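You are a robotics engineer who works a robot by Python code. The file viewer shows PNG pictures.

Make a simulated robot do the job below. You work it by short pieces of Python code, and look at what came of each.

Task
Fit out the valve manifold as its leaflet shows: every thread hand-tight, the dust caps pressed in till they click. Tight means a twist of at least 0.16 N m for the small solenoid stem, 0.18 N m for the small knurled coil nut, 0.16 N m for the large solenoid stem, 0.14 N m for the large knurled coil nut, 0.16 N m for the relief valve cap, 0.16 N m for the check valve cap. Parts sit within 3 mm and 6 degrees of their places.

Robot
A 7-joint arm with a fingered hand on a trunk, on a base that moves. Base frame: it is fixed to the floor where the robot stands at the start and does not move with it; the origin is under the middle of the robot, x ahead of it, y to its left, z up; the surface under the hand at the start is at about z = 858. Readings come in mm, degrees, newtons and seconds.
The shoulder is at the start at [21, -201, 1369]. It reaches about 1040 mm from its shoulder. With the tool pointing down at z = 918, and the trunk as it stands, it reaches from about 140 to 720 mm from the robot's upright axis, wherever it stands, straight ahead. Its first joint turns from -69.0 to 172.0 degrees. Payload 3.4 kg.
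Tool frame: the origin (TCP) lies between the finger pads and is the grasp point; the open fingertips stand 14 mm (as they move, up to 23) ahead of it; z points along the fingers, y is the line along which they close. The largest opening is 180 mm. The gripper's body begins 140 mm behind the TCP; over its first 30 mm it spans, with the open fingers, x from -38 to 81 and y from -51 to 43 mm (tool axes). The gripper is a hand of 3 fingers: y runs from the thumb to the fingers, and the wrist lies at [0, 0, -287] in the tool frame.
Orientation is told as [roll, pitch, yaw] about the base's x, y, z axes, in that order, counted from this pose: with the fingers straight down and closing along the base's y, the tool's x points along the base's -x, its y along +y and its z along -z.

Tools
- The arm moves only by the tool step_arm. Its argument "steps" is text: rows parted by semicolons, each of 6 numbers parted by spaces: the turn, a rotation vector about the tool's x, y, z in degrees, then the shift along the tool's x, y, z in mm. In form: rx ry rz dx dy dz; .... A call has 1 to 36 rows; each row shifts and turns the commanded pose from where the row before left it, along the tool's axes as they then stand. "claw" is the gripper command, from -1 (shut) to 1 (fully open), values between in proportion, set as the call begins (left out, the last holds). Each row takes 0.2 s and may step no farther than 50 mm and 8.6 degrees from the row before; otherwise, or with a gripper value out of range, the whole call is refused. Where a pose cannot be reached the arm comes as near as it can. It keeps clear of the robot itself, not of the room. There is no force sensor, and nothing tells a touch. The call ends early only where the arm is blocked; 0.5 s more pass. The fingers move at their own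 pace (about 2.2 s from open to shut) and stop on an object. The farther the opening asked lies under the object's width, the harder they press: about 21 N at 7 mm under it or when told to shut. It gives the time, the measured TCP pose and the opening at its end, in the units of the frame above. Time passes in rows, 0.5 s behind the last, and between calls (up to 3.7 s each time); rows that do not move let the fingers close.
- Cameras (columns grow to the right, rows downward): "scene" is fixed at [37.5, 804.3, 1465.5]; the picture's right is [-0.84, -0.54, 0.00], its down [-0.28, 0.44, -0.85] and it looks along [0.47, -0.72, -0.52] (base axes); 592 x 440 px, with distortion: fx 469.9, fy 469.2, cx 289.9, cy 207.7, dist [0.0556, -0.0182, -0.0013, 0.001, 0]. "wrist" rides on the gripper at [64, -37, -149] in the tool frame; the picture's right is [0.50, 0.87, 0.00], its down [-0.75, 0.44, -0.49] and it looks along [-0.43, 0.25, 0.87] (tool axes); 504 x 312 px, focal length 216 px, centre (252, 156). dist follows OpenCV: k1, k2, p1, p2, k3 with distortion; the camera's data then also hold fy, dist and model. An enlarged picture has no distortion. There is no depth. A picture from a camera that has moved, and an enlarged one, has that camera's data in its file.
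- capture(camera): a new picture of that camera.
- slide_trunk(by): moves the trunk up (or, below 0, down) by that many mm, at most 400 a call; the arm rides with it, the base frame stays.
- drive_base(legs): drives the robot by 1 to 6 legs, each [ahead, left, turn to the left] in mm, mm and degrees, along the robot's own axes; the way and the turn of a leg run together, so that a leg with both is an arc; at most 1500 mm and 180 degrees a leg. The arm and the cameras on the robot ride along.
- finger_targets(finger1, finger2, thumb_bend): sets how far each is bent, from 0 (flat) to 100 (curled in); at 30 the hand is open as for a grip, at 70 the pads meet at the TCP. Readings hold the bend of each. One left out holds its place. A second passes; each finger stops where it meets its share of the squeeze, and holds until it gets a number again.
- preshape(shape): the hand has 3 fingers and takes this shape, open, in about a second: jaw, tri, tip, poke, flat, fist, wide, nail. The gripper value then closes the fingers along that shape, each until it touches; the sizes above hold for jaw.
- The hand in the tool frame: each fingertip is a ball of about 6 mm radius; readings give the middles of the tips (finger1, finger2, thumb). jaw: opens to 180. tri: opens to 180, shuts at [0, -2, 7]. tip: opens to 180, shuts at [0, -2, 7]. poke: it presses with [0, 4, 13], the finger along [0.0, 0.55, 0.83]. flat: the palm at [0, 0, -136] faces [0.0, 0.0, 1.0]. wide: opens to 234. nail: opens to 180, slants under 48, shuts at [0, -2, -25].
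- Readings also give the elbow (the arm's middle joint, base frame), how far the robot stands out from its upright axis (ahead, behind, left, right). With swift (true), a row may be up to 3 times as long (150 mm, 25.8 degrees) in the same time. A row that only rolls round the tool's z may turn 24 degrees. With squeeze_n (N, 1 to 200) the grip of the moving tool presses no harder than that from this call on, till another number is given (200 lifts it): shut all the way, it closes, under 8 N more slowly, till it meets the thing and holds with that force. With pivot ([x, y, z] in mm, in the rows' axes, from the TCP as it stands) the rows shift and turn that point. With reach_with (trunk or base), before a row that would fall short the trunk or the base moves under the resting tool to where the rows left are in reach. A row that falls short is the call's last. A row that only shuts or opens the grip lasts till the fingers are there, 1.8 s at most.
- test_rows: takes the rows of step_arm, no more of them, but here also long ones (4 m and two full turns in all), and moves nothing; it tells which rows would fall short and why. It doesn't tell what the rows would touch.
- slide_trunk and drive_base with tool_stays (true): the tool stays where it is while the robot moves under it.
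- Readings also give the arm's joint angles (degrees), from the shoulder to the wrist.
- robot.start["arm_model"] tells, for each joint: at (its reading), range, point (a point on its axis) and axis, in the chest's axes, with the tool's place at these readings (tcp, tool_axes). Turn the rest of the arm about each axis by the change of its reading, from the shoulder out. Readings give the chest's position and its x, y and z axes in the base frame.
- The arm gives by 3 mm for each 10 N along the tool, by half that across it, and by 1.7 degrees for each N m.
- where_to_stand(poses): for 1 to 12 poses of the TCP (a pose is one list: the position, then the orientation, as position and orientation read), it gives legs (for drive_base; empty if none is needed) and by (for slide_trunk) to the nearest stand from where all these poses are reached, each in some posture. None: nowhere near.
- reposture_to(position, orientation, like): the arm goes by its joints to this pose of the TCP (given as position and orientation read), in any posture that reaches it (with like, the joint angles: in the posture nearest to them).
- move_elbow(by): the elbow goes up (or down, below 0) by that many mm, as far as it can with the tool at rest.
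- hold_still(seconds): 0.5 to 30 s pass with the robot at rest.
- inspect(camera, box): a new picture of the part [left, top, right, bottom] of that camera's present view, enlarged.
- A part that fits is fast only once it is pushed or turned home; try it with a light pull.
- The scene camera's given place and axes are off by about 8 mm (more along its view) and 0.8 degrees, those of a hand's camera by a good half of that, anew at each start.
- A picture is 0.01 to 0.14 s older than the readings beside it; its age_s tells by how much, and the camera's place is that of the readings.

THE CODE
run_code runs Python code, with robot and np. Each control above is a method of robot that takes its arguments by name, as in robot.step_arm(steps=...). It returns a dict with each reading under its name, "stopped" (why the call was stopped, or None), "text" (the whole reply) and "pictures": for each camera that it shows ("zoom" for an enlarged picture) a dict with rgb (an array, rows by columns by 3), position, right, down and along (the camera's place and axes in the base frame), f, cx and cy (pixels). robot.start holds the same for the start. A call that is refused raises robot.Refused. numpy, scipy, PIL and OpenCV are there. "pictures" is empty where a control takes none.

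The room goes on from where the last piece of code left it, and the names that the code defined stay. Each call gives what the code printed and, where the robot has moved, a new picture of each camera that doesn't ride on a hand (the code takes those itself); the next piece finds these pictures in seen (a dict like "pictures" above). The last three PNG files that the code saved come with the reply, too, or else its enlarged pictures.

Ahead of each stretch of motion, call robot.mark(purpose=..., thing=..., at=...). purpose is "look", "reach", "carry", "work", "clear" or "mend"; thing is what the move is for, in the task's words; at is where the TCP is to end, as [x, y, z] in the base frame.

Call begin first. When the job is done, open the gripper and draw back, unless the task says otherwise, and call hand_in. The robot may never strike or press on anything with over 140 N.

Request:
begin()

```text
The code runs in /workdir/runs/start0.
clock: 0.0
position: [445.7, -411.3, 1204.1]
orientation: [0.1, 0.0, -0.1]
gripper_width: 179.6
shape: jaw
bend: [30.0, 30.0, 30.0]
fingertips: [[83.3, 48.3, 6.5], [-82.5, 48.2, 7.2], [0.6, -95.4, 6.8]]
joint angles: [-18.2, 120.1, 13.6, 99.4, -63.0, 79.1, 105.3]
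elbow: [114.7, -531.7, 1550.3]
trunk travel left (down, up): [-475.0, 68.0]
robot x, y, heading: [-2.4, 0.7, -0.1]
stands out: [538.0, 256.0, 238.0, 619.0]
chest position: [2.2, -7.2, 1369.5]
chest axes: [[1.0, 0.0, -0.0043], [0.0, 1.0, 0.0057], [0.0043, -0.0057, 1.0]]
at 0 s; pictures: scene
```

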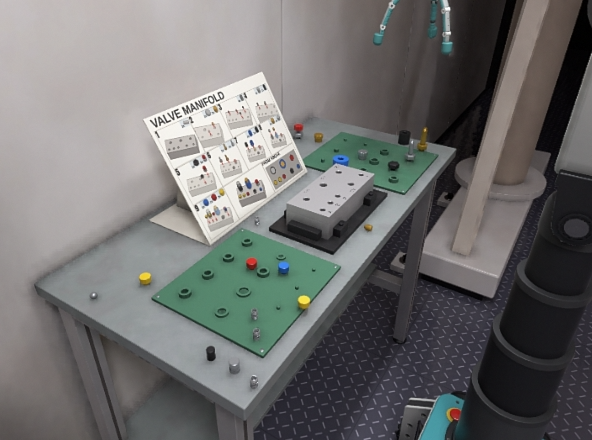

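```python
print(robot.start.keys())
print(robot.start['arm_model'])
from PIL import Image
import cv2
def save(p,name):
    Image.fromarray(np.asarray(p['rgb']).astype(np.uint8)).save(name)
r=robot.inspect(camera='scene',box=[140,65,315,250]); z=r['pictures']['zoom']; print(z['rgb'].shape,{k:v for k,v in z.items() if k!='rgb'}); save(z,'a.png')
r=robot.capture(camera='wrist'); w=r['pictures']['wrist']; save(w,'w.png'); print({k:v for k,v in w.items() if k!='rgb'})
print(r['text'])
```

```text
dict_keys(['stopped', 'text', 'clock', 'position', 'orientation', 'gripper_width', 'shape', 'bend', 'fingertips', 'joint angles', 'elbow', 'trunk travel left (down, up)', 'robot x, y, heading', 'stands out', 'chest position', 'chest axes', 'pictures', 'arm_model'])
{'at': [-18.19, 120.08, 13.56, 99.38, -62.97, 79.1, 105.31], 'range': [[-66.0, 170.0], [-23.0, 147.0], [-147.0, 147.0], [2.0, 144.0], [-164.0, 164.0], [-115.0, 115.0], [-172.0, 172.0]], 'point': [[17.4, -118.2, 1.3], [17.4, -193.1, 1.7], [35.3, -292.7, 57.3], [108.9, -521.3, 183.4], [226.8, -518.9, 176.9], [438.5, -393.1, 131.1], [438.8, -393.7, 76.1]], 'axis': [[0.0, -1.0, 0.0057], [-0.9506, 0.0018, 0.3103], [0.1555, -0.8626, 0.4814], [0.0381, 0.4922, 0.8697], [0.9485, 0.2559, -0.1864], [-0.2627, 0.9648, -0.0119], [0.0058, -0.0108, -0.9999]], 'slides': [False, False, False, False, False, False, False], 'tcp': [440.2, -396.2, -156.1], 'tool_axes': [[-1.0, 0.0013, -0.0058], [0.0014, 0.9999, -0.0108], [0.0058, -0.0108, -0.9999]]}
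(444, 592, 3) {'position': array([  37.5,  804.3, 1465.5]), 'right': array([-0.8385, -0.5449,  0.    ]), 'down': array([-0.283 ,  0.4355, -0.8546]), 'along': array([ 0.4657, -0.7165, -0.5193]), 'f': 1131.7, 'cx': 445.4, 'cy': 341.9, 'age_s': 0.078}
{'position': array([ 380.5, -447.5, 1353. ]), 'right': array([-4.982e-01,  8.671e-01,  3.000e-04]), 'down': array([0.7548, 0.4335, 0.4923]), 'along': array([ 0.4268,  0.2455, -0.8705]), 'f': 215.6, 'cx': 252.0, 'cy': 156.0, 'age_s': 0.048}
taken
at 0 s; pictures: a.png, w.png
```

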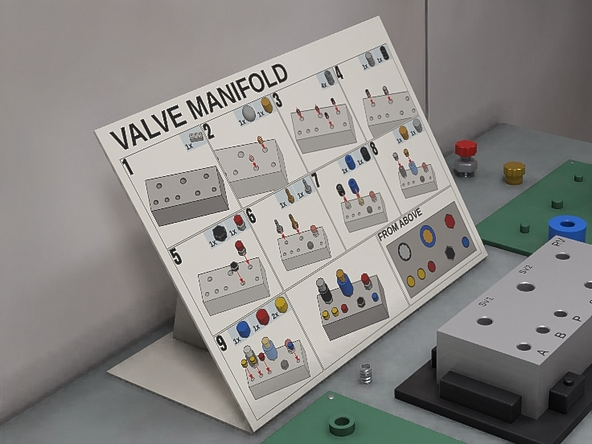

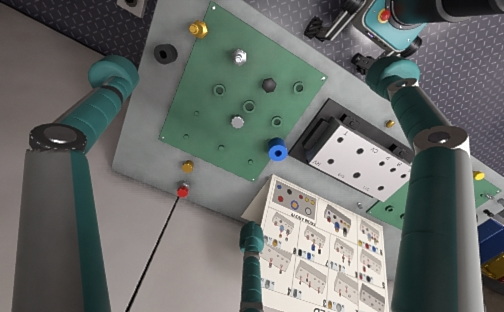

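```python
def zoom(cam,box,name=None,up=1):
    r=robot.inspect(camera=cam,box=list(map(float,box))); z=r['pictures']['zoom']
    if name:
        im=Image.fromarray(np.asarray(z['rgb']).astype(np.uint8))
        if up!=1: im=im.resize((int(im.width*up),int(im.height*up)),Image.LANCZOS)
        im.save(name)
    return z
zoom('scene',[150,100,248,174],'a.png',2)
zoom('scene',[210,75,308,149],'b.png',2)
zoom('scene',[170,160,268,234],'c.png',2)
```

```text
at 0 s; pictures: a.png, b.png, c.png
```

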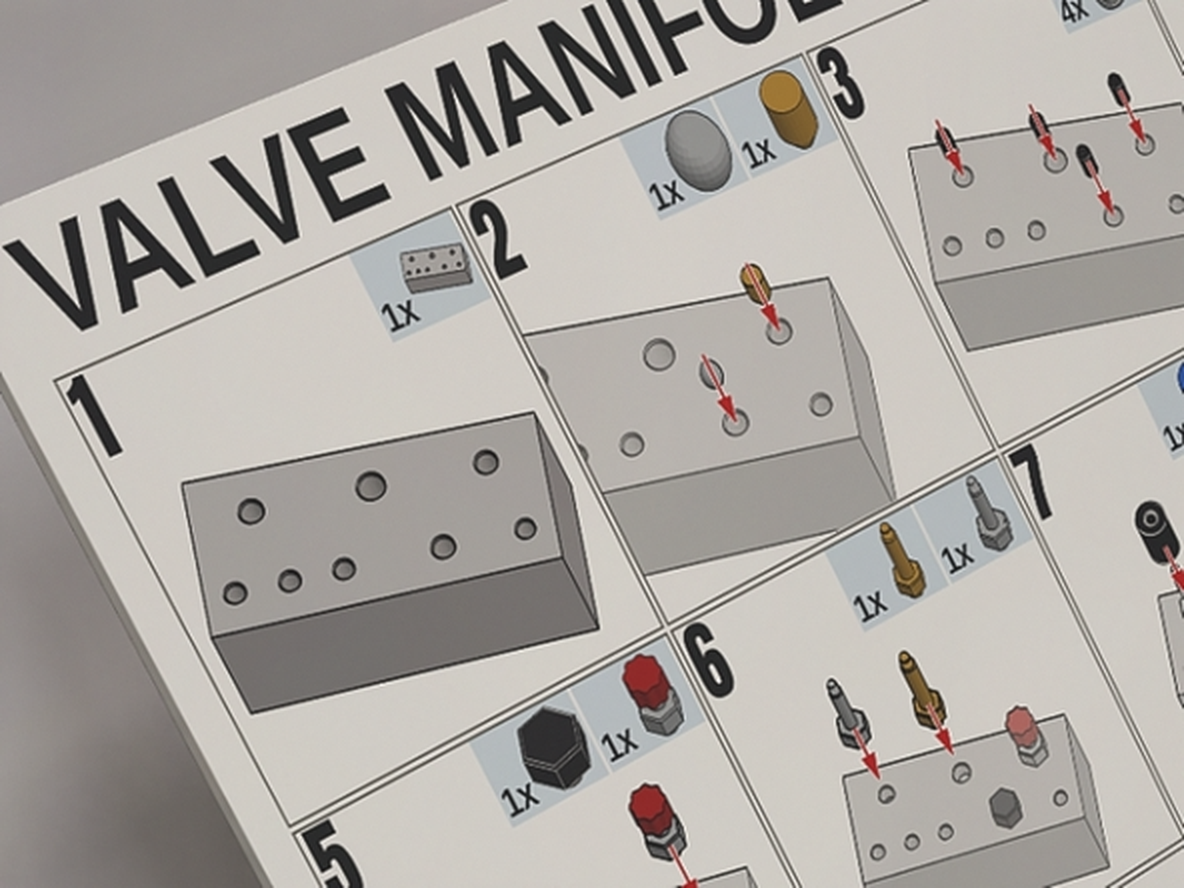

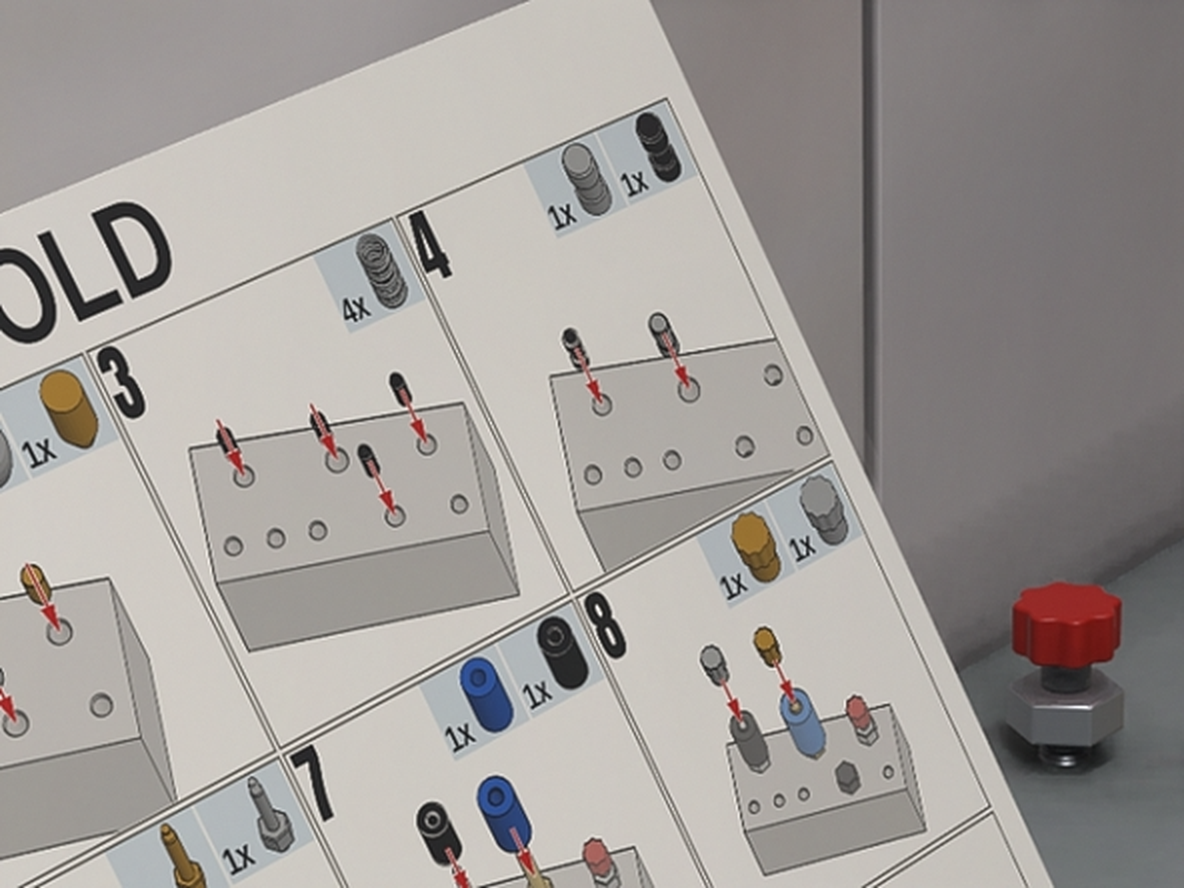

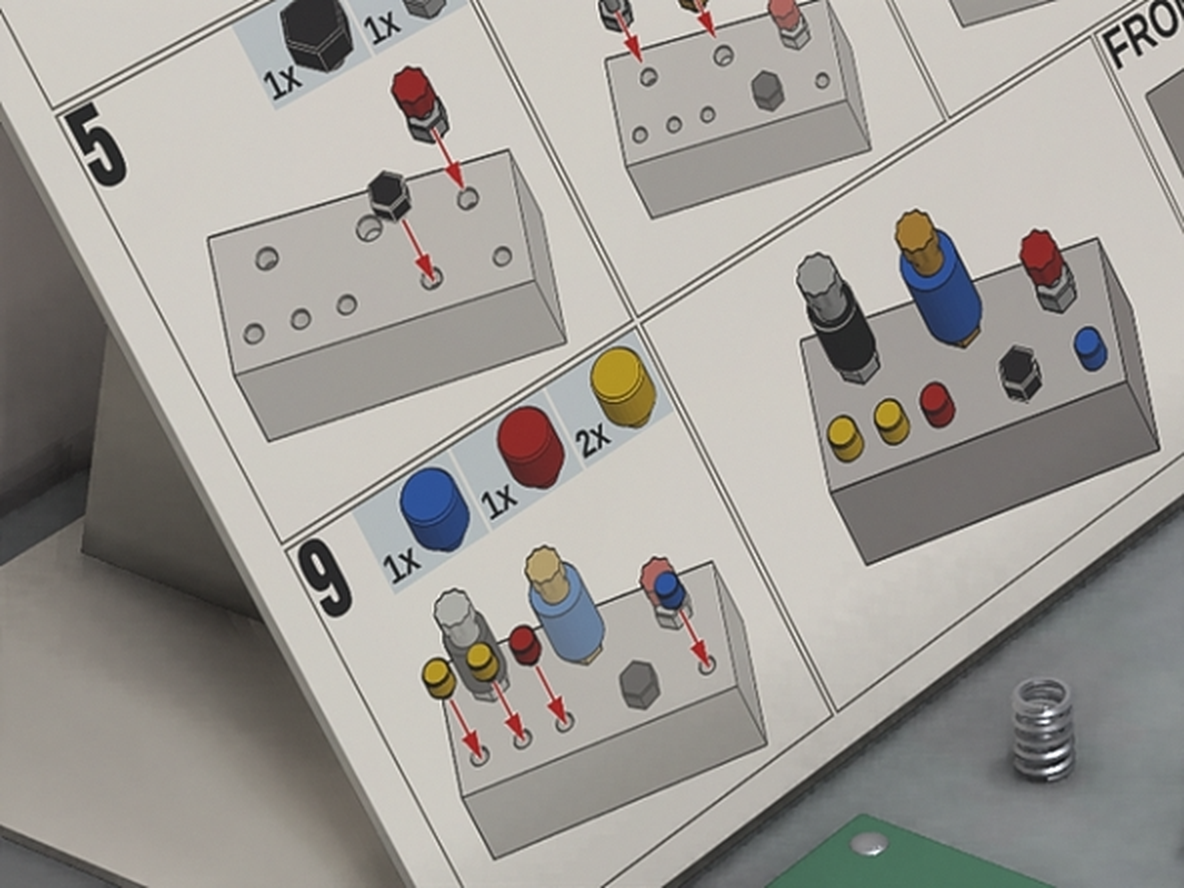

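```python
zoom('scene',[220,130,318,204],'a.png',2)
zoom('scene',[270,155,400,255],'b.png',2)
zoom('scene',[285,105,445,205],'c.png',2)
```

```text
at 0 s; pictures: a.png, b.png, c.png
```

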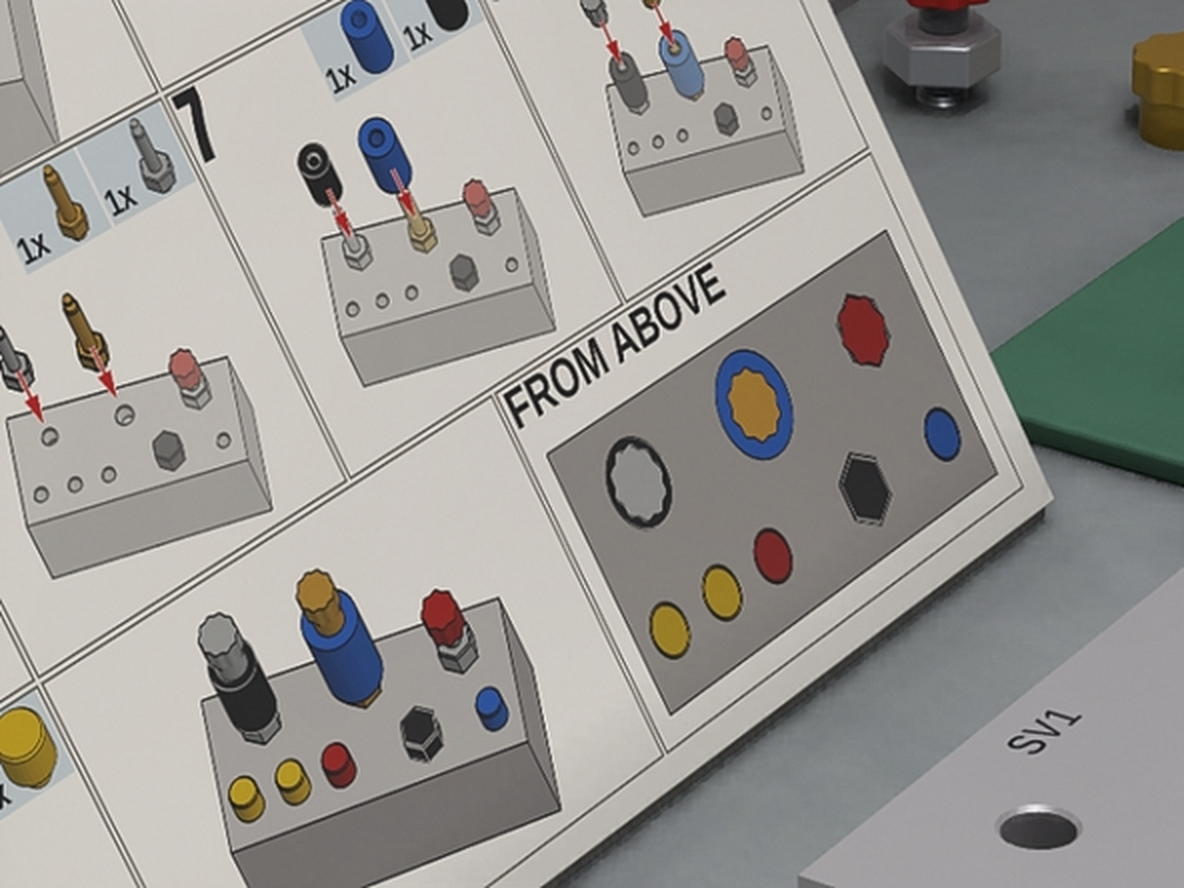

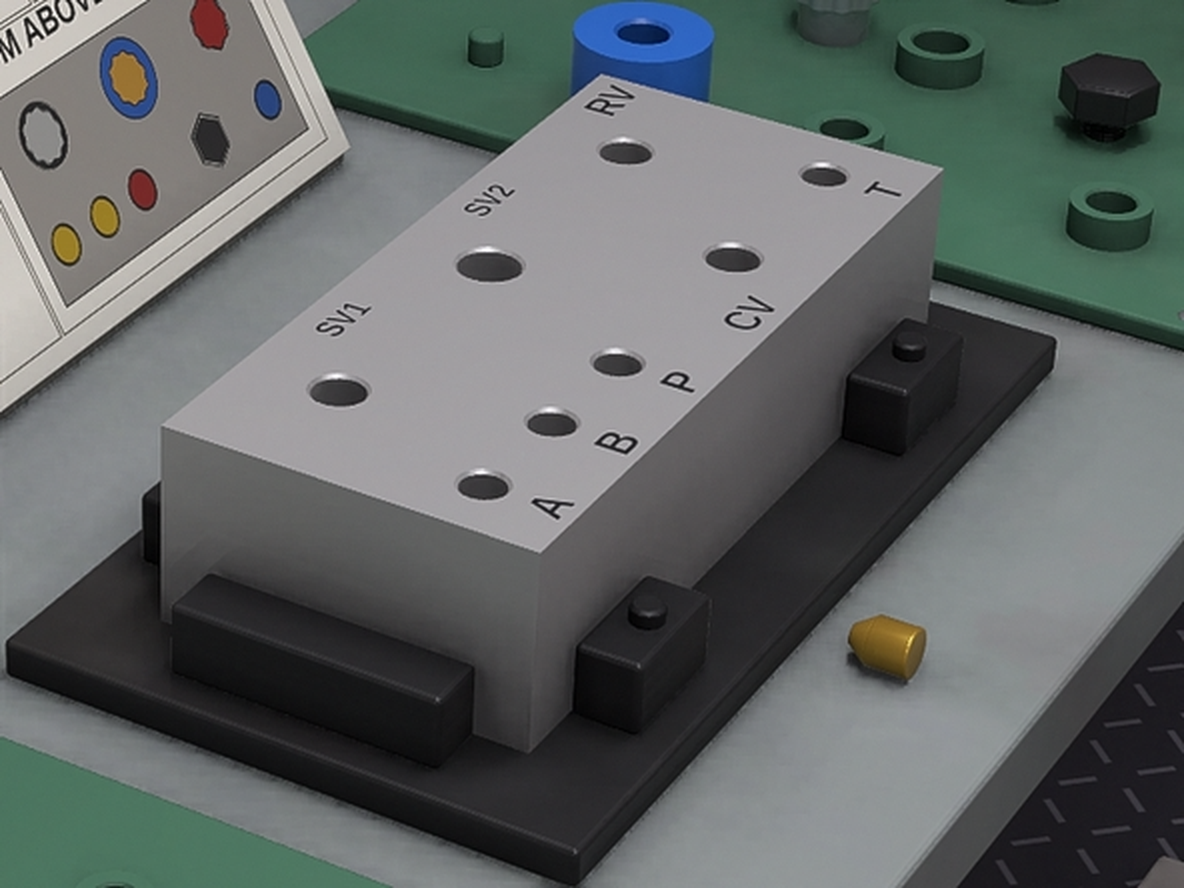

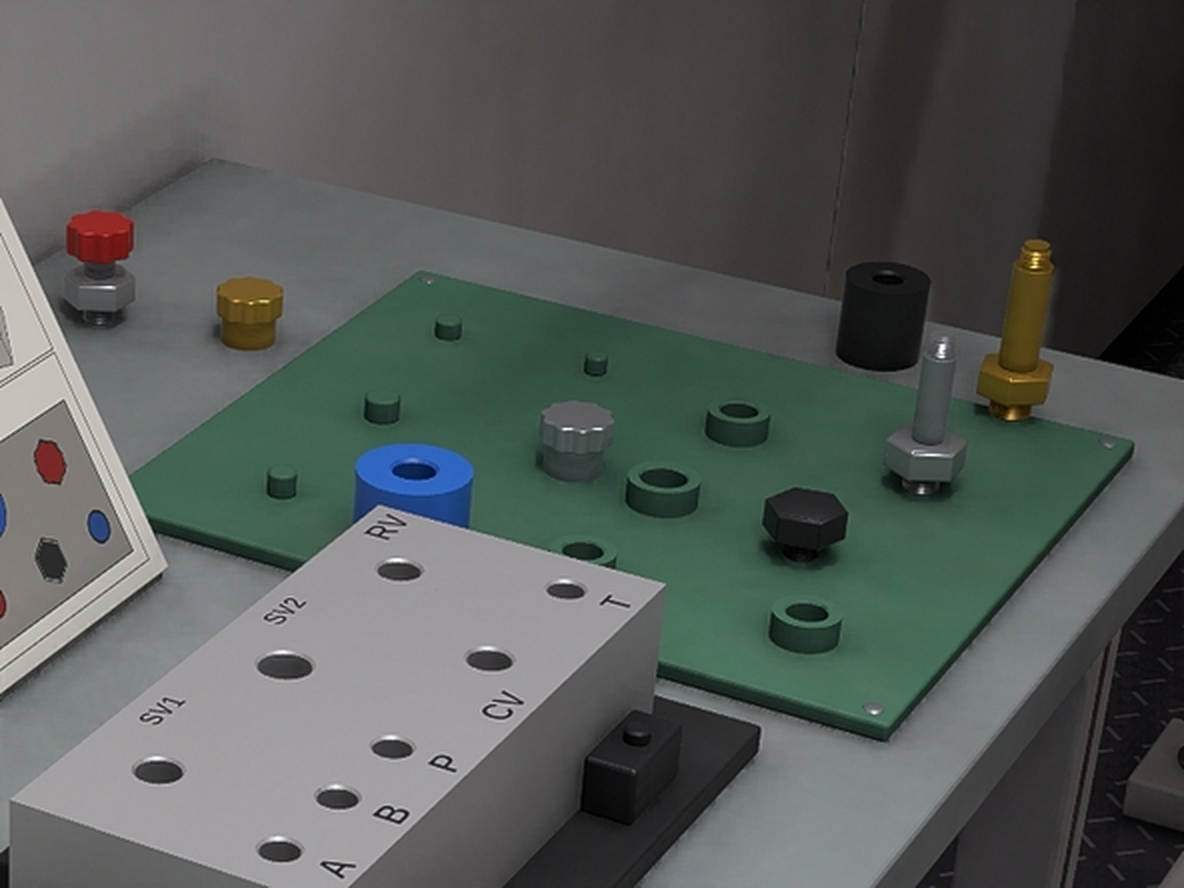

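```python
zoom('scene',[190,300,310,400],'a.png',2)
zoom('scene',[195,225,335,325],'b.png',2)
zoom('scene',[75,235,215,335],'c.png',2)
```

```text
at 0 s; pictures: a.png, b.png, c.png
```

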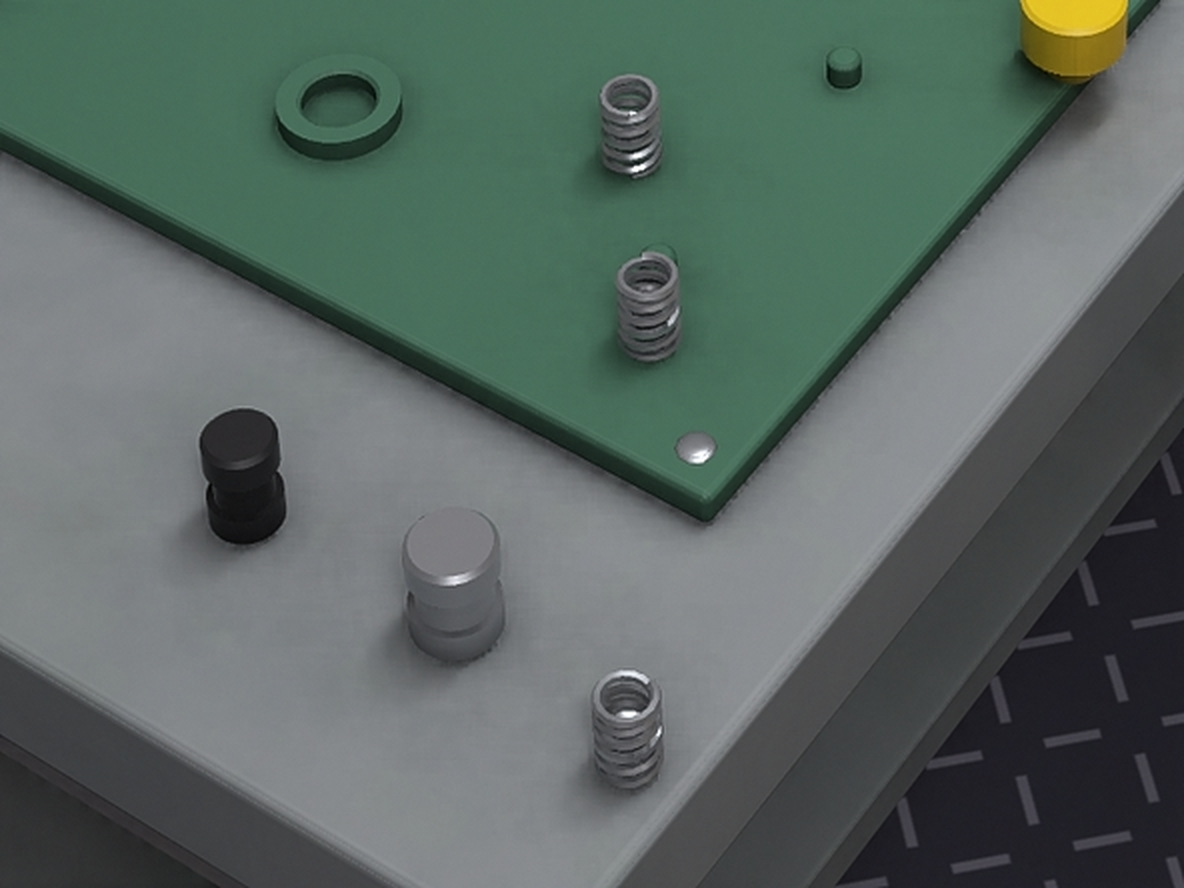

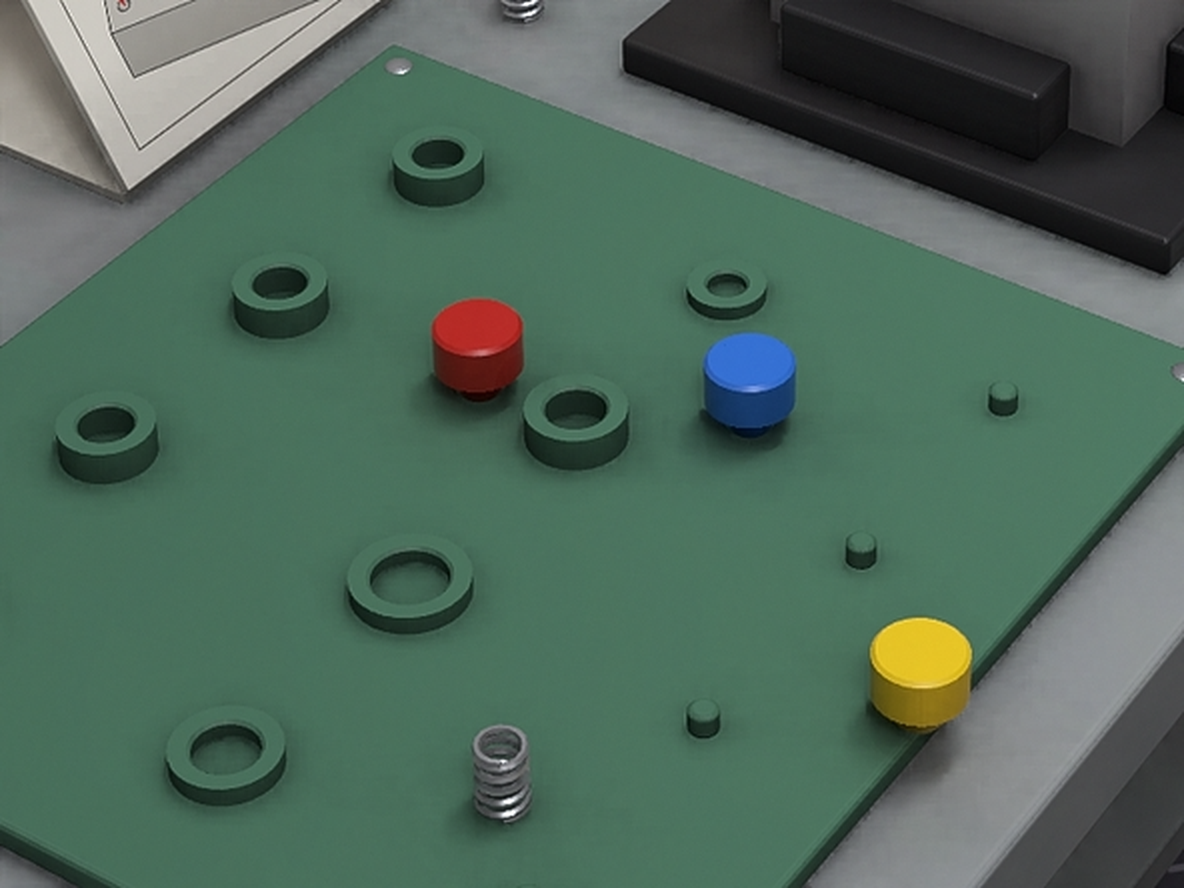

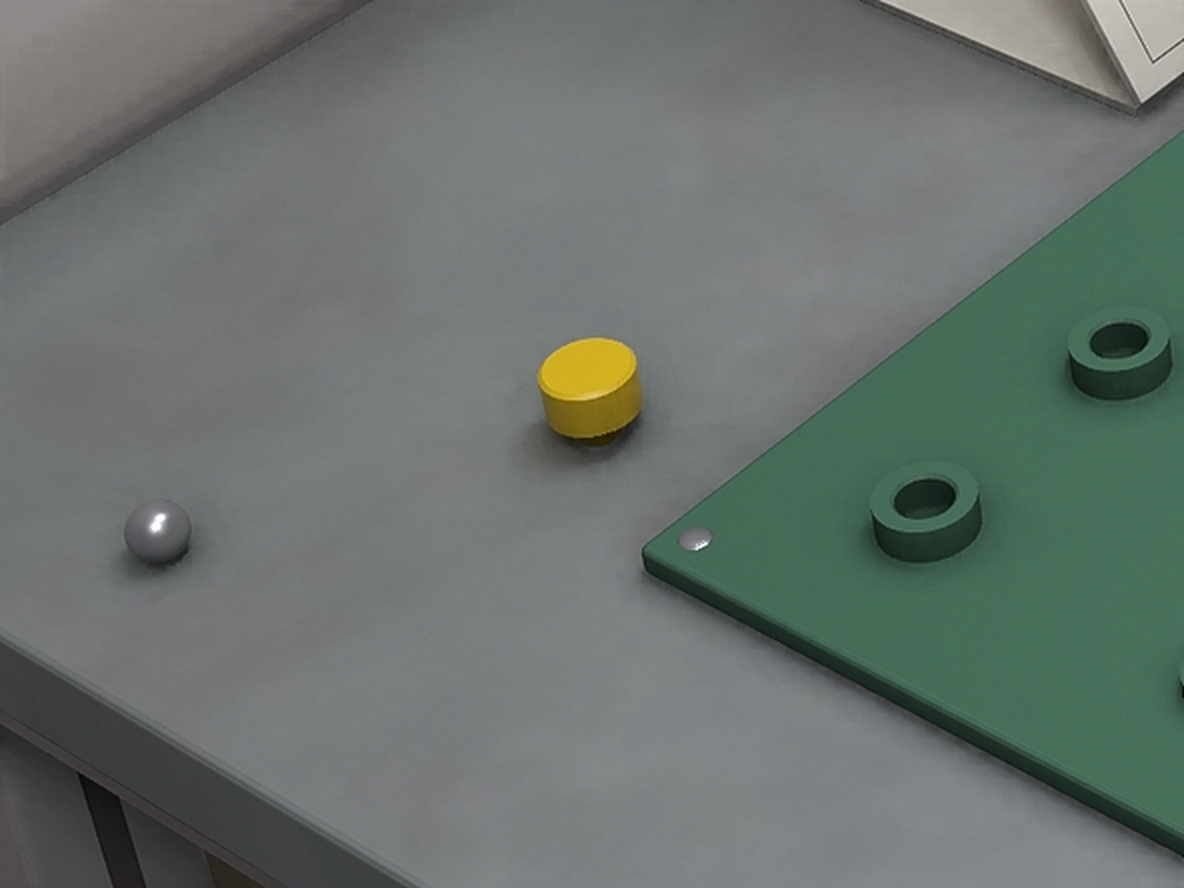

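```python
z=zoom('wrist',[140,0,330,118],'a.png',2); print(z['rgb'].shape,z['f'],z['cx'],z['cy'],z['right'],z['position'])
zoom('wrist',[290,90,430,210],'b.png',2)
zoom('wrist',[150,95,330,207],'c.png',2)
print(robot.capture(camera='scene')['pictures']['scene'].keys())
```

```text
(312, 504, 3) 570.0 296.9 412.5 [-4.982e-01  8.671e-01  3.000e-04] [ 380.5 -447.5 1353. ]
dict_keys(['position', 'right', 'down', 'along', 'f', 'cx', 'cy', 'fy', 'dist', 'model', 'age_s', 'rgb'])
at 0 s; pictures: a.png, b.png, c.png
```

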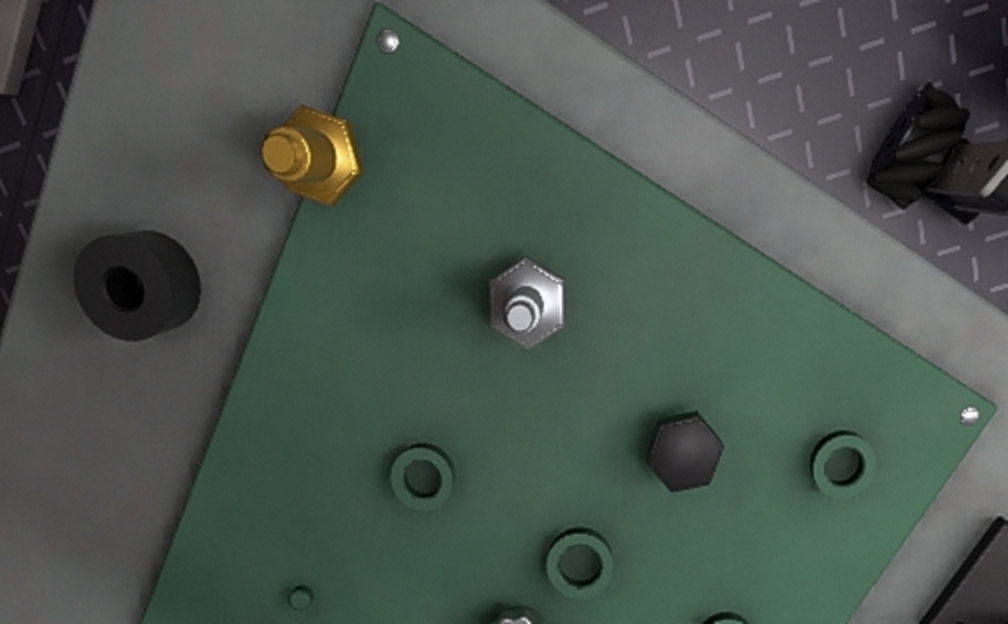

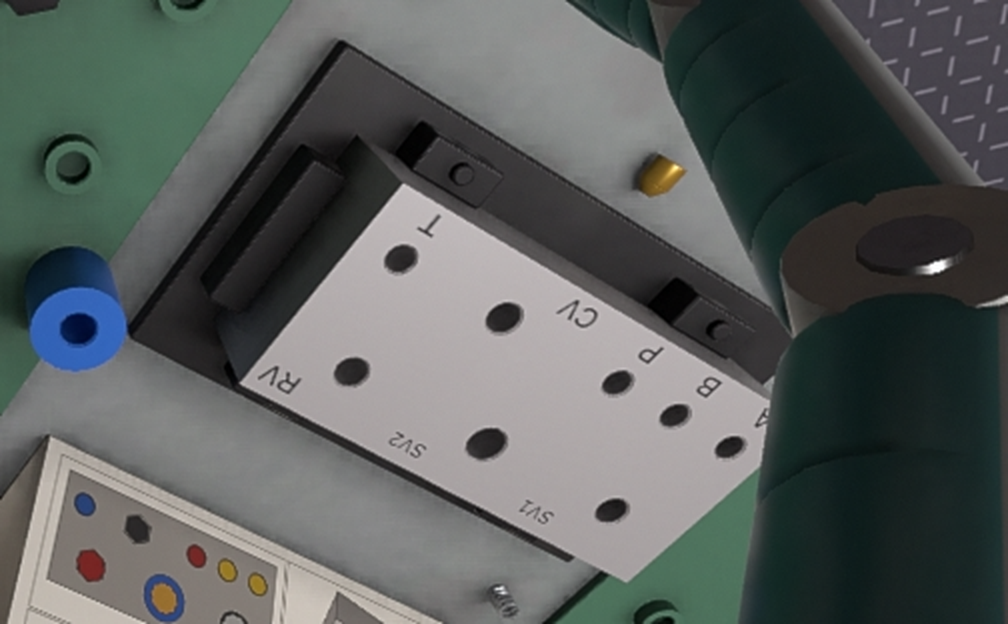

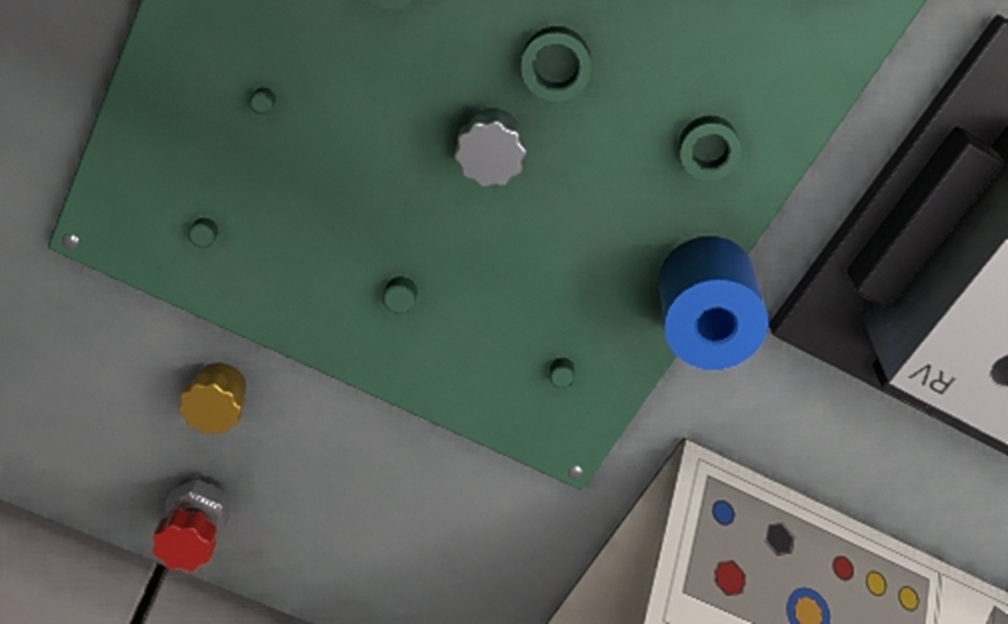

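```python
import time, pickle
lib='''
import numpy as np, cv2, time
from PIL import Image, ImageDraw
from scipy.spatial.transform import Rotation as Rot
from scipy.optimize import least_squares
R0=np.diag([-1.,1,-1])
def Rof(o): return Rot.from_euler('xyz',o,degrees=True).as_matrix()@R0
def oof(R): return Rot.from_matrix(R@R0.T).as_euler('xyz',degrees=True)
def rv(v): return Rot.from_rotvec(np.radians(np.asarray(v,float))).as_matrix()
def camR(p):
    M=np.stack([p['right'],p['down'],p['along']],1).astype(float)
    u,s,vt=np.linalg.svd(M); return u@vt
'''
exec(lib)
def mosaic(cam,S=4,region=None):
    # undistorted big image, scale S
    r=robot.capture(camera=cam); p=r['pictures'][cam]
    H,W=p['rgb'].shape[:2]
    f=p['f']*S; cx=p['cx']*S; cy=p['cy']*S
    big=np.zeros((H*S,W*S,3),np.uint8)
    x0,y0,x1,y1=region if region is not None else (0,0,W,H)
    tw,th=W/S,H/S
    nx=int(np.ceil((x1-x0)/(tw*0.9))); ny=int(np.ceil((y1-y0)/(th*0.9)))
    for j in range(ny):
        for i in range(nx):
            l=x0+(x1-x0-tw)*(i/(nx-1) if nx>1 else .5); t=y0+(y1-y0-th)*(j/(ny-1) if ny>1 else .5)
            l=min(max(l,0),W-tw); t=min(max(t,0),H-th)
            z=robot.inspect(camera=cam,box=[float(l),float(t),float(l+tw),float(t+th)])['pictures']['zoom']
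            k=f/z['f']
            A=np.array([[k,0,cx-k*z['cx']],[0,k,cy-k*z['cy']]])
            im=cv2.warpAffine(np.asarray(z['rgb']).astype(np.uint8),A,(W*S,H*S),flags=cv2.INTER_CUBIC,borderMode=cv2.BORDER_REPLICATE)
            m=cv2.warpAffine(np.ones(z['rgb'].shape[:2],np.uint8),A,(W*S,H*S),flags=cv2.INTER_NEAREST)
            big[m>0]=im[m>0]
    v=dict(cam=cam,rgb=big,f=f,cx=cx,cy=cy,position=np.array(p['position'],float),R=camR(p))
    return v,r
t=time.time()
S0,r=mosaic('scene',6,(30,60,470,420)); print(time.time()-t, r['text'], r.keys())
W0,r=mosaic('wrist',5); print(time.time()-t)
Image.fromarray(S0['rgb']).resize((1776,1320),Image.LANCZOS).save('a.png')
Image.fromarray(W0['rgb']).resize((1512,936),Image.LANCZOS).save('b.png')
```

```text
79.86015582084656 taken dict_keys(['stopped', 'text', 'taken', 'pictures'])
132.61911153793335
at 0 s; pictures: a.png, b.png
```

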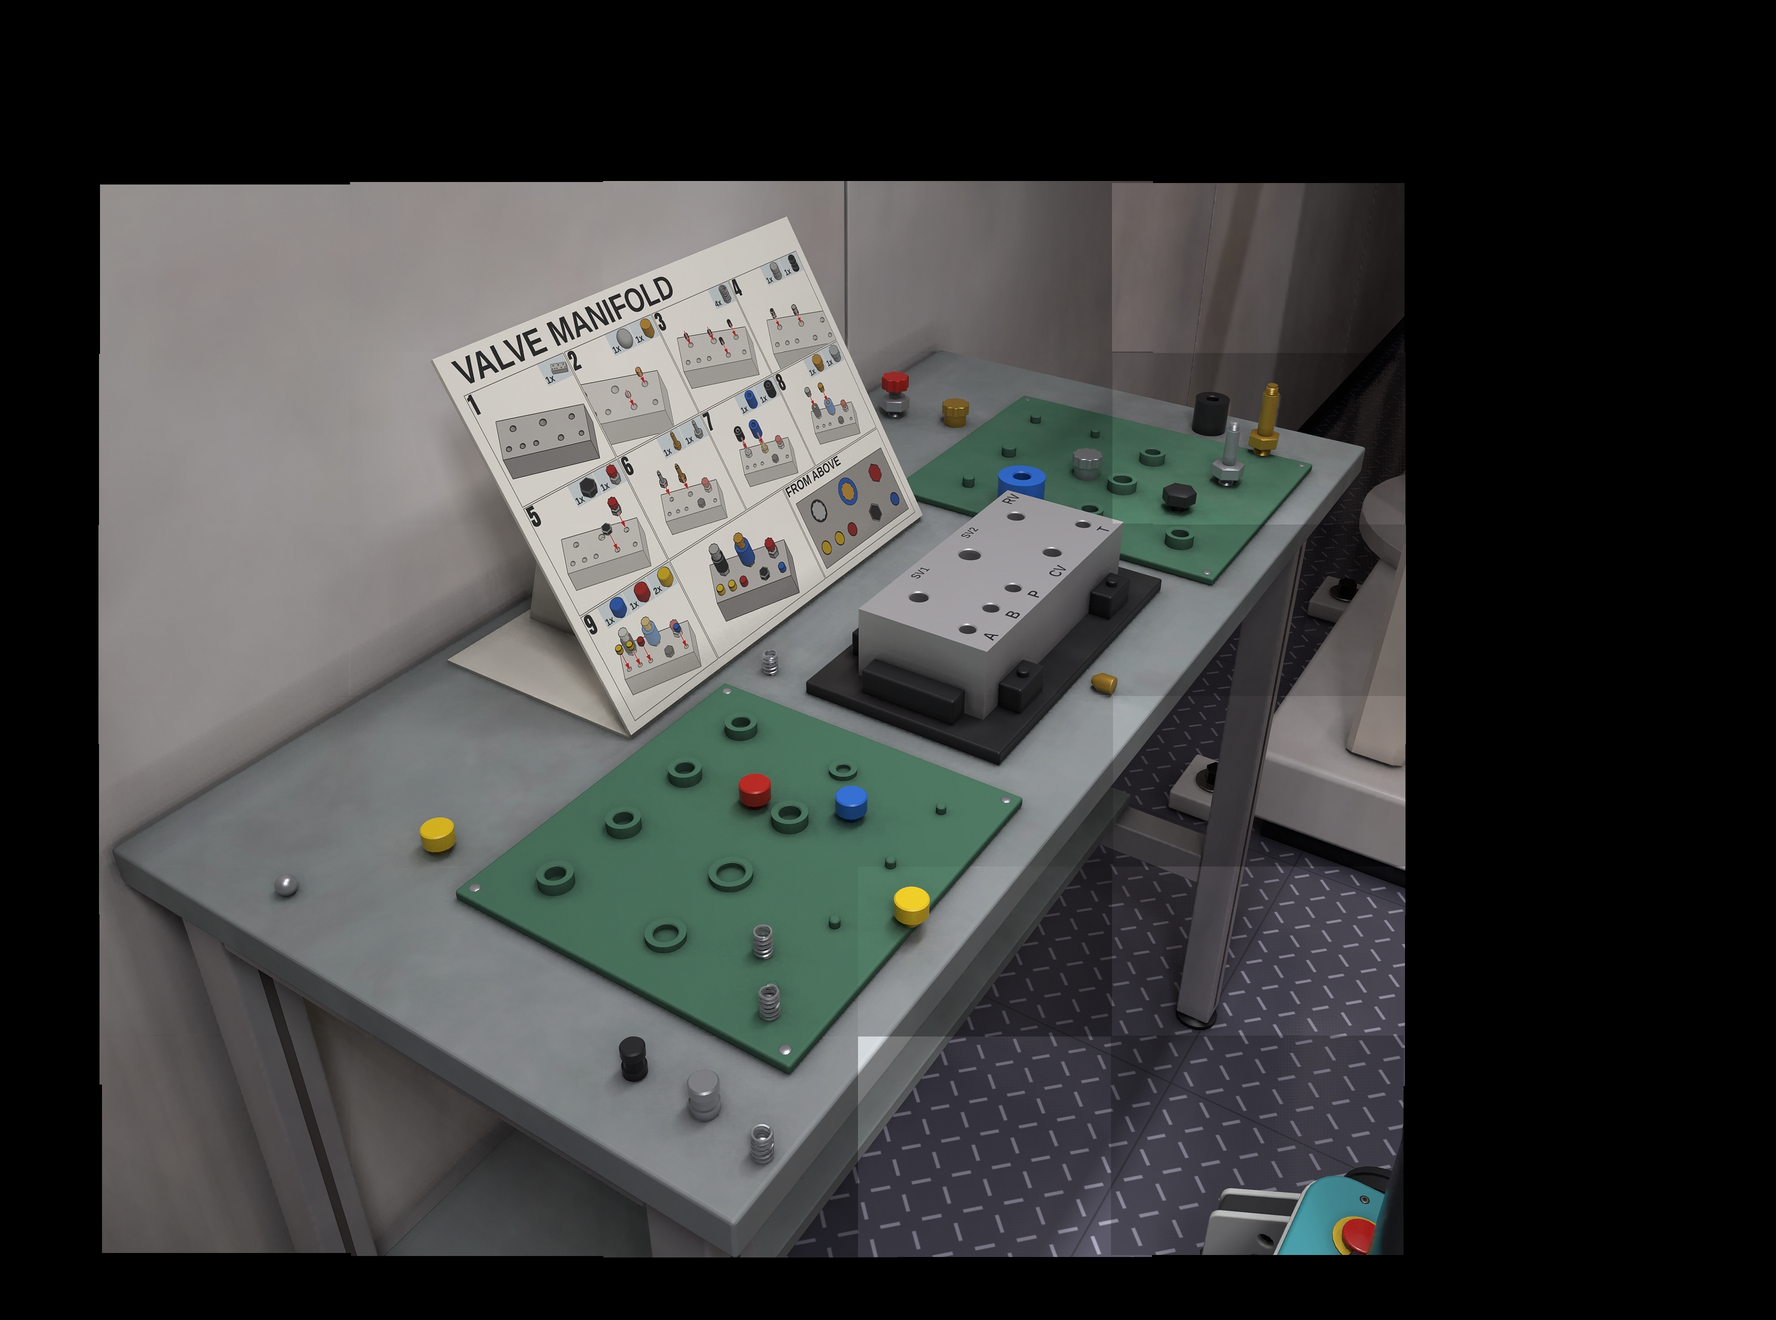

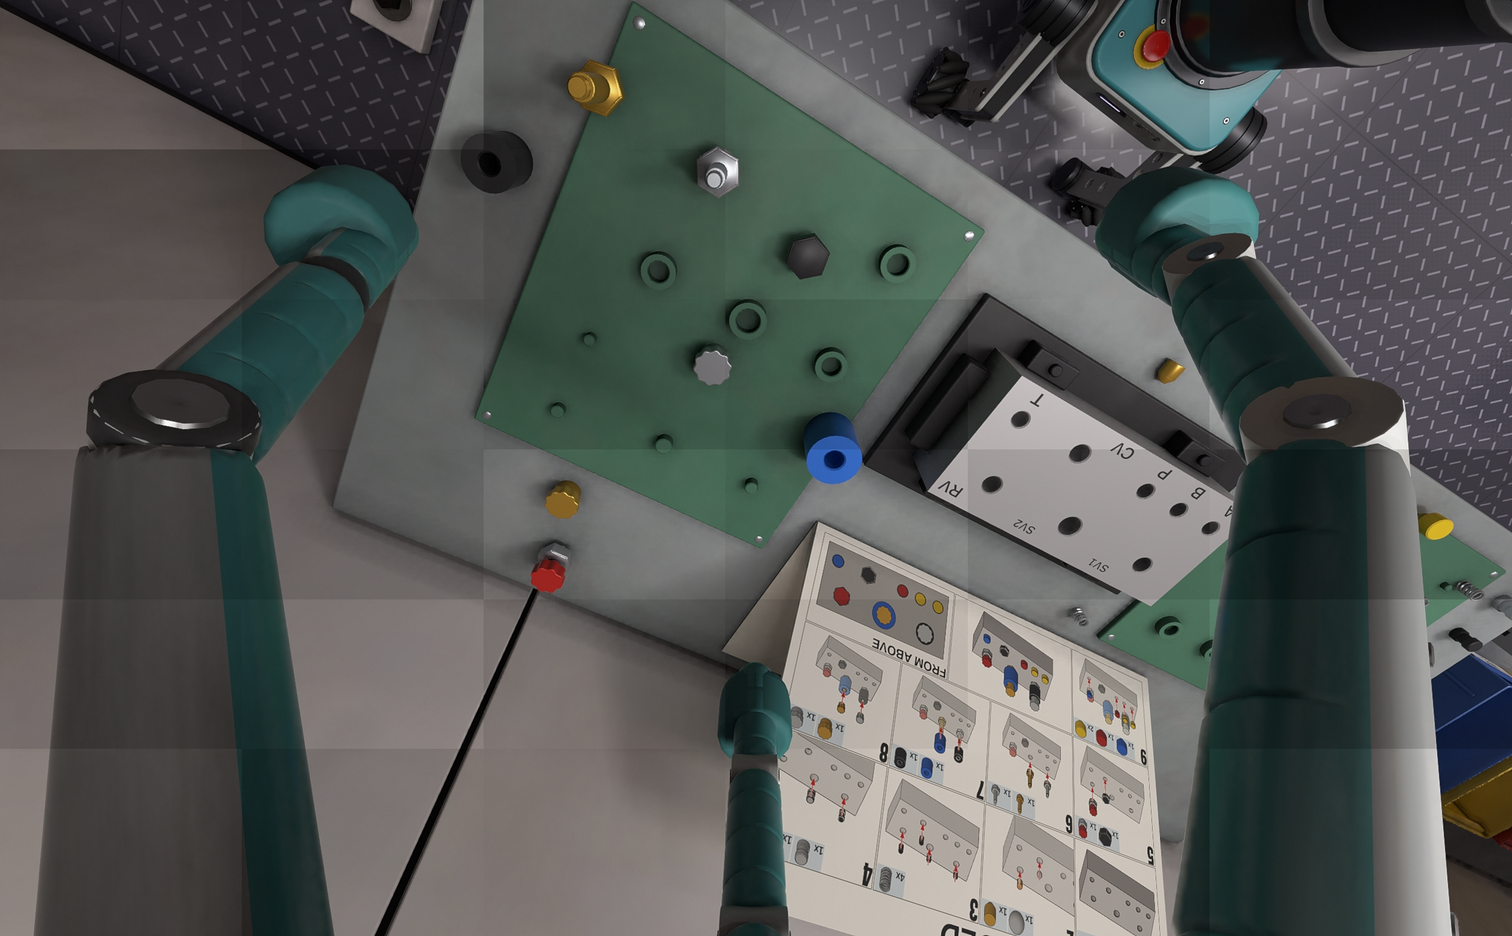

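```python
def ray(v,uv):
    d=v['R']@np.array([(uv[0]-v['cx'])/v['f'],(uv[1]-v['cy'])/v['f'],1.]); return d/np.linalg.norm(d)
def proj(v,P):
    q=(np.asarray(P,float)-v['position'])@v['R']
    return np.stack([v['cx']+v['f']*q[...,0]/q[...,2],v['cy']+v['f']*q[...,1]/q[...,2]],-1)
def onz(v,uv,z):
    d=ray(v,uv); return v['position']+d*(z-v['position'][2])/d[2]
def tri(obs):
    A=np.zeros((3,3));b=np.zeros(3)
    for v,uv in obs:
        d=ray(v,uv);M=np.eye(3)-np.outer(d,d);A+=M;b+=M@v['position']
    P=np.linalg.solve(A,b)
    return P,[float(np.linalg.norm(np.cross(P-v['position'],ray(v,uv)))) for v,uv in obs]
np.set_printoptions(precision=2,suppress=True,linewidth=150)
s3=dict(RV=(1016,516),T=(1083,524),SV2=(969,554),CV=(1052,552),P=(1013,588),B=(991,608),A=(967,629),SV1=(918,597),r1=(1301,465),r2=(1207,573),r3=(1028,399),r5=(726,691),r7=(785,1050),r6=(1006,800),r8=(474,888))
w3=dict(T=(1020,418),RV=(992,484),CV=(1080,453),SV2=(1070,525),P=(1145,490),B=(1178,509),A=(1211,527),SV1=(1142,564),r1=(640,23),r2=(969,235),r3=(487,415),r4=(759,538),r5=(1111,635),r7=(1494,573))
for k in s3:
    if k in w3:
        P,e=tri([(S0,np.array(s3[k])*2),(W0,np.array(w3[k])/.6)]); print(k,P,np.round(e,1))
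def crops(items,name,half=40,up=4,cols=5,marks=None):
    ims=[]
    for it in items:
        v,uv,lab=it[:3]
        x,y=int(round(uv[0])),int(round(uv[1]))
        im=Image.fromarray(v['rgb']).crop((x-half,y-half,x+half,y+half)).resize((2*half*up,2*half*up),Image.BICUBIC)
        d=ImageDraw.Draw(im); d.text((2,2),f"{lab} {x-half},{y-half}",fill=(255,255,0))
        pts=[uv]+(list(it[3]) if len(it)>3 else [])
        for i,q in enumerate(pts):
            cx_,cy_=(q[0]-(x-half))*up,(q[1]-(y-half))*up
            if i==0: d.line([cx_-5,cy_,cx_+5,cy_],fill=(255,0,0)); d.line([cx_,cy_-5,cx_,cy_+5],fill=(255,0,0))
            else: d.ellipse([cx_-.8,cy_-.8,cx_+.8,cy_+.8],fill=(0,255,255))
        ims.append(im)
    w=2*half*up; rows=(len(ims)+cols-1)//cols
    out=Image.new('RGB',(w*min(cols,len(ims)),w*rows))
    for i,im in enumerate(ims): out.paste(im,((i%cols)*w,(i//cols)*w))
    out.save(name)
crops([(S0,np.array(s3[k])*2,k) for k in s3],'a.png',32,4)
crops([(W0,np.array(w3[k])/.6,k) for k in w3],'b.png',32,4)
```

```text
RV [ 514.36 -159.22  921.98] [1.4 1.4]
T [ 460.53 -177.95  921.43] [1.6 1.6]
SV2 [513.76 -78.76 921.71] [2.1 2.1]
CV [ 460.07 -119.09  921.6 ] [1.5 1.5]
P [459.33 -50.97 920.97] [1.5 1.5]
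B [458.93 -14.86 921.05] [1.5 1.5]
A [458.34  21.96 921.25] [2. 2.]
SV1 [513.13   1.8  921.25] [1.8 1.8]
r1 [ 380.97 -532.14  858.61] [1.9 1.9]
r2 [ 378.   -269.41  856.84] [1.9 1.9]
r3 [ 691.37 -528.65  861.24] [1.7 1.7]
r5 [616.41 111.23 857.15] [3.3 3.3]
r7 [370.88 373.09 857.48] [2.6 2.6]
at 0 s; pictures: a.png, b.png
```

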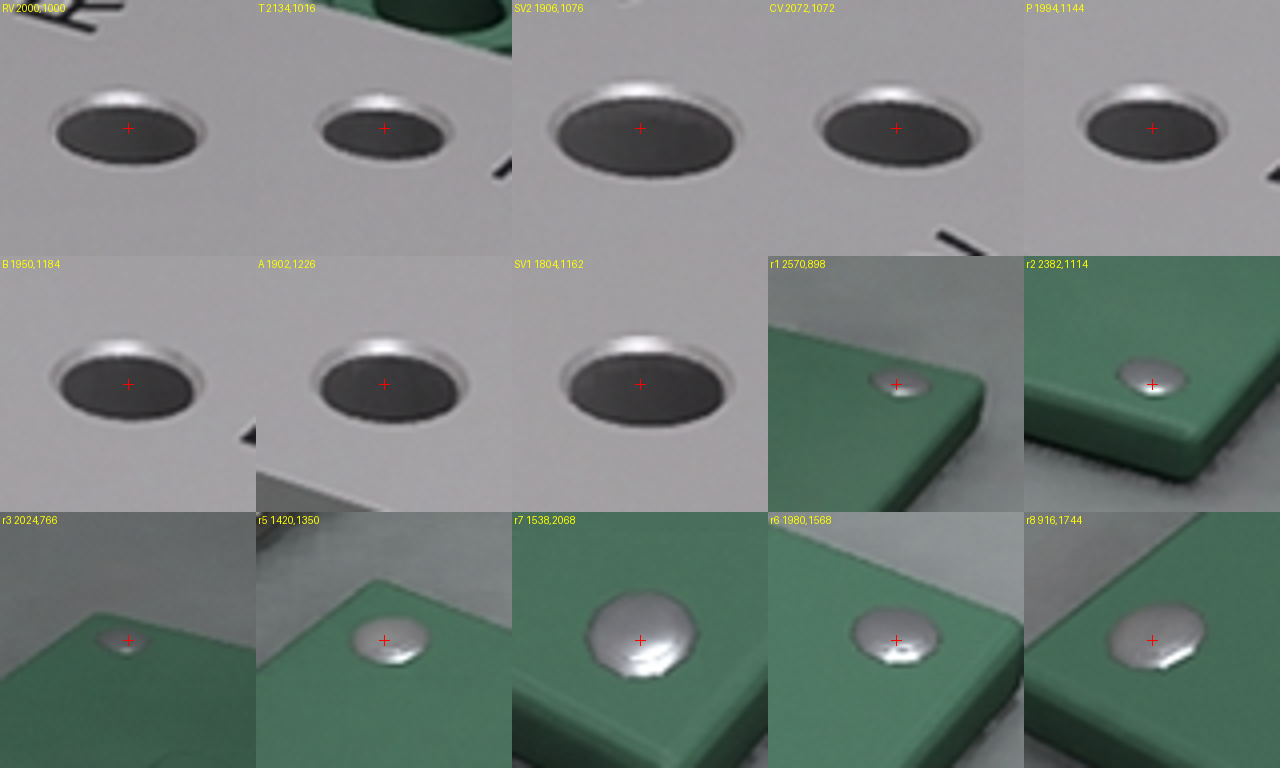

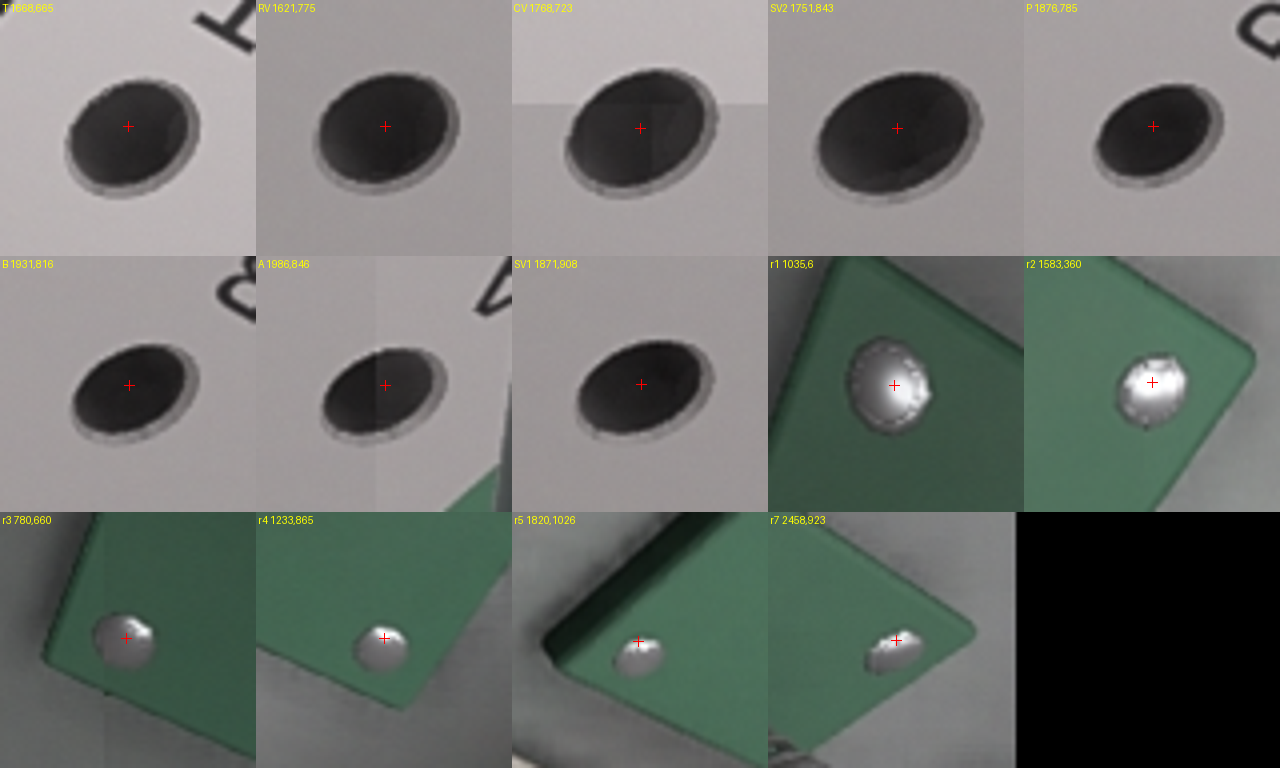

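```python
from scipy import ndimage as ndi
from skimage import measure
```

```text
Traceback (most recent call last):
  File "code8", line 2, in <module>
    from skimage import measure
ModuleNotFoundError: No module named 'skimage'
at 0 s; pictures: none, as the robot has not moved
```

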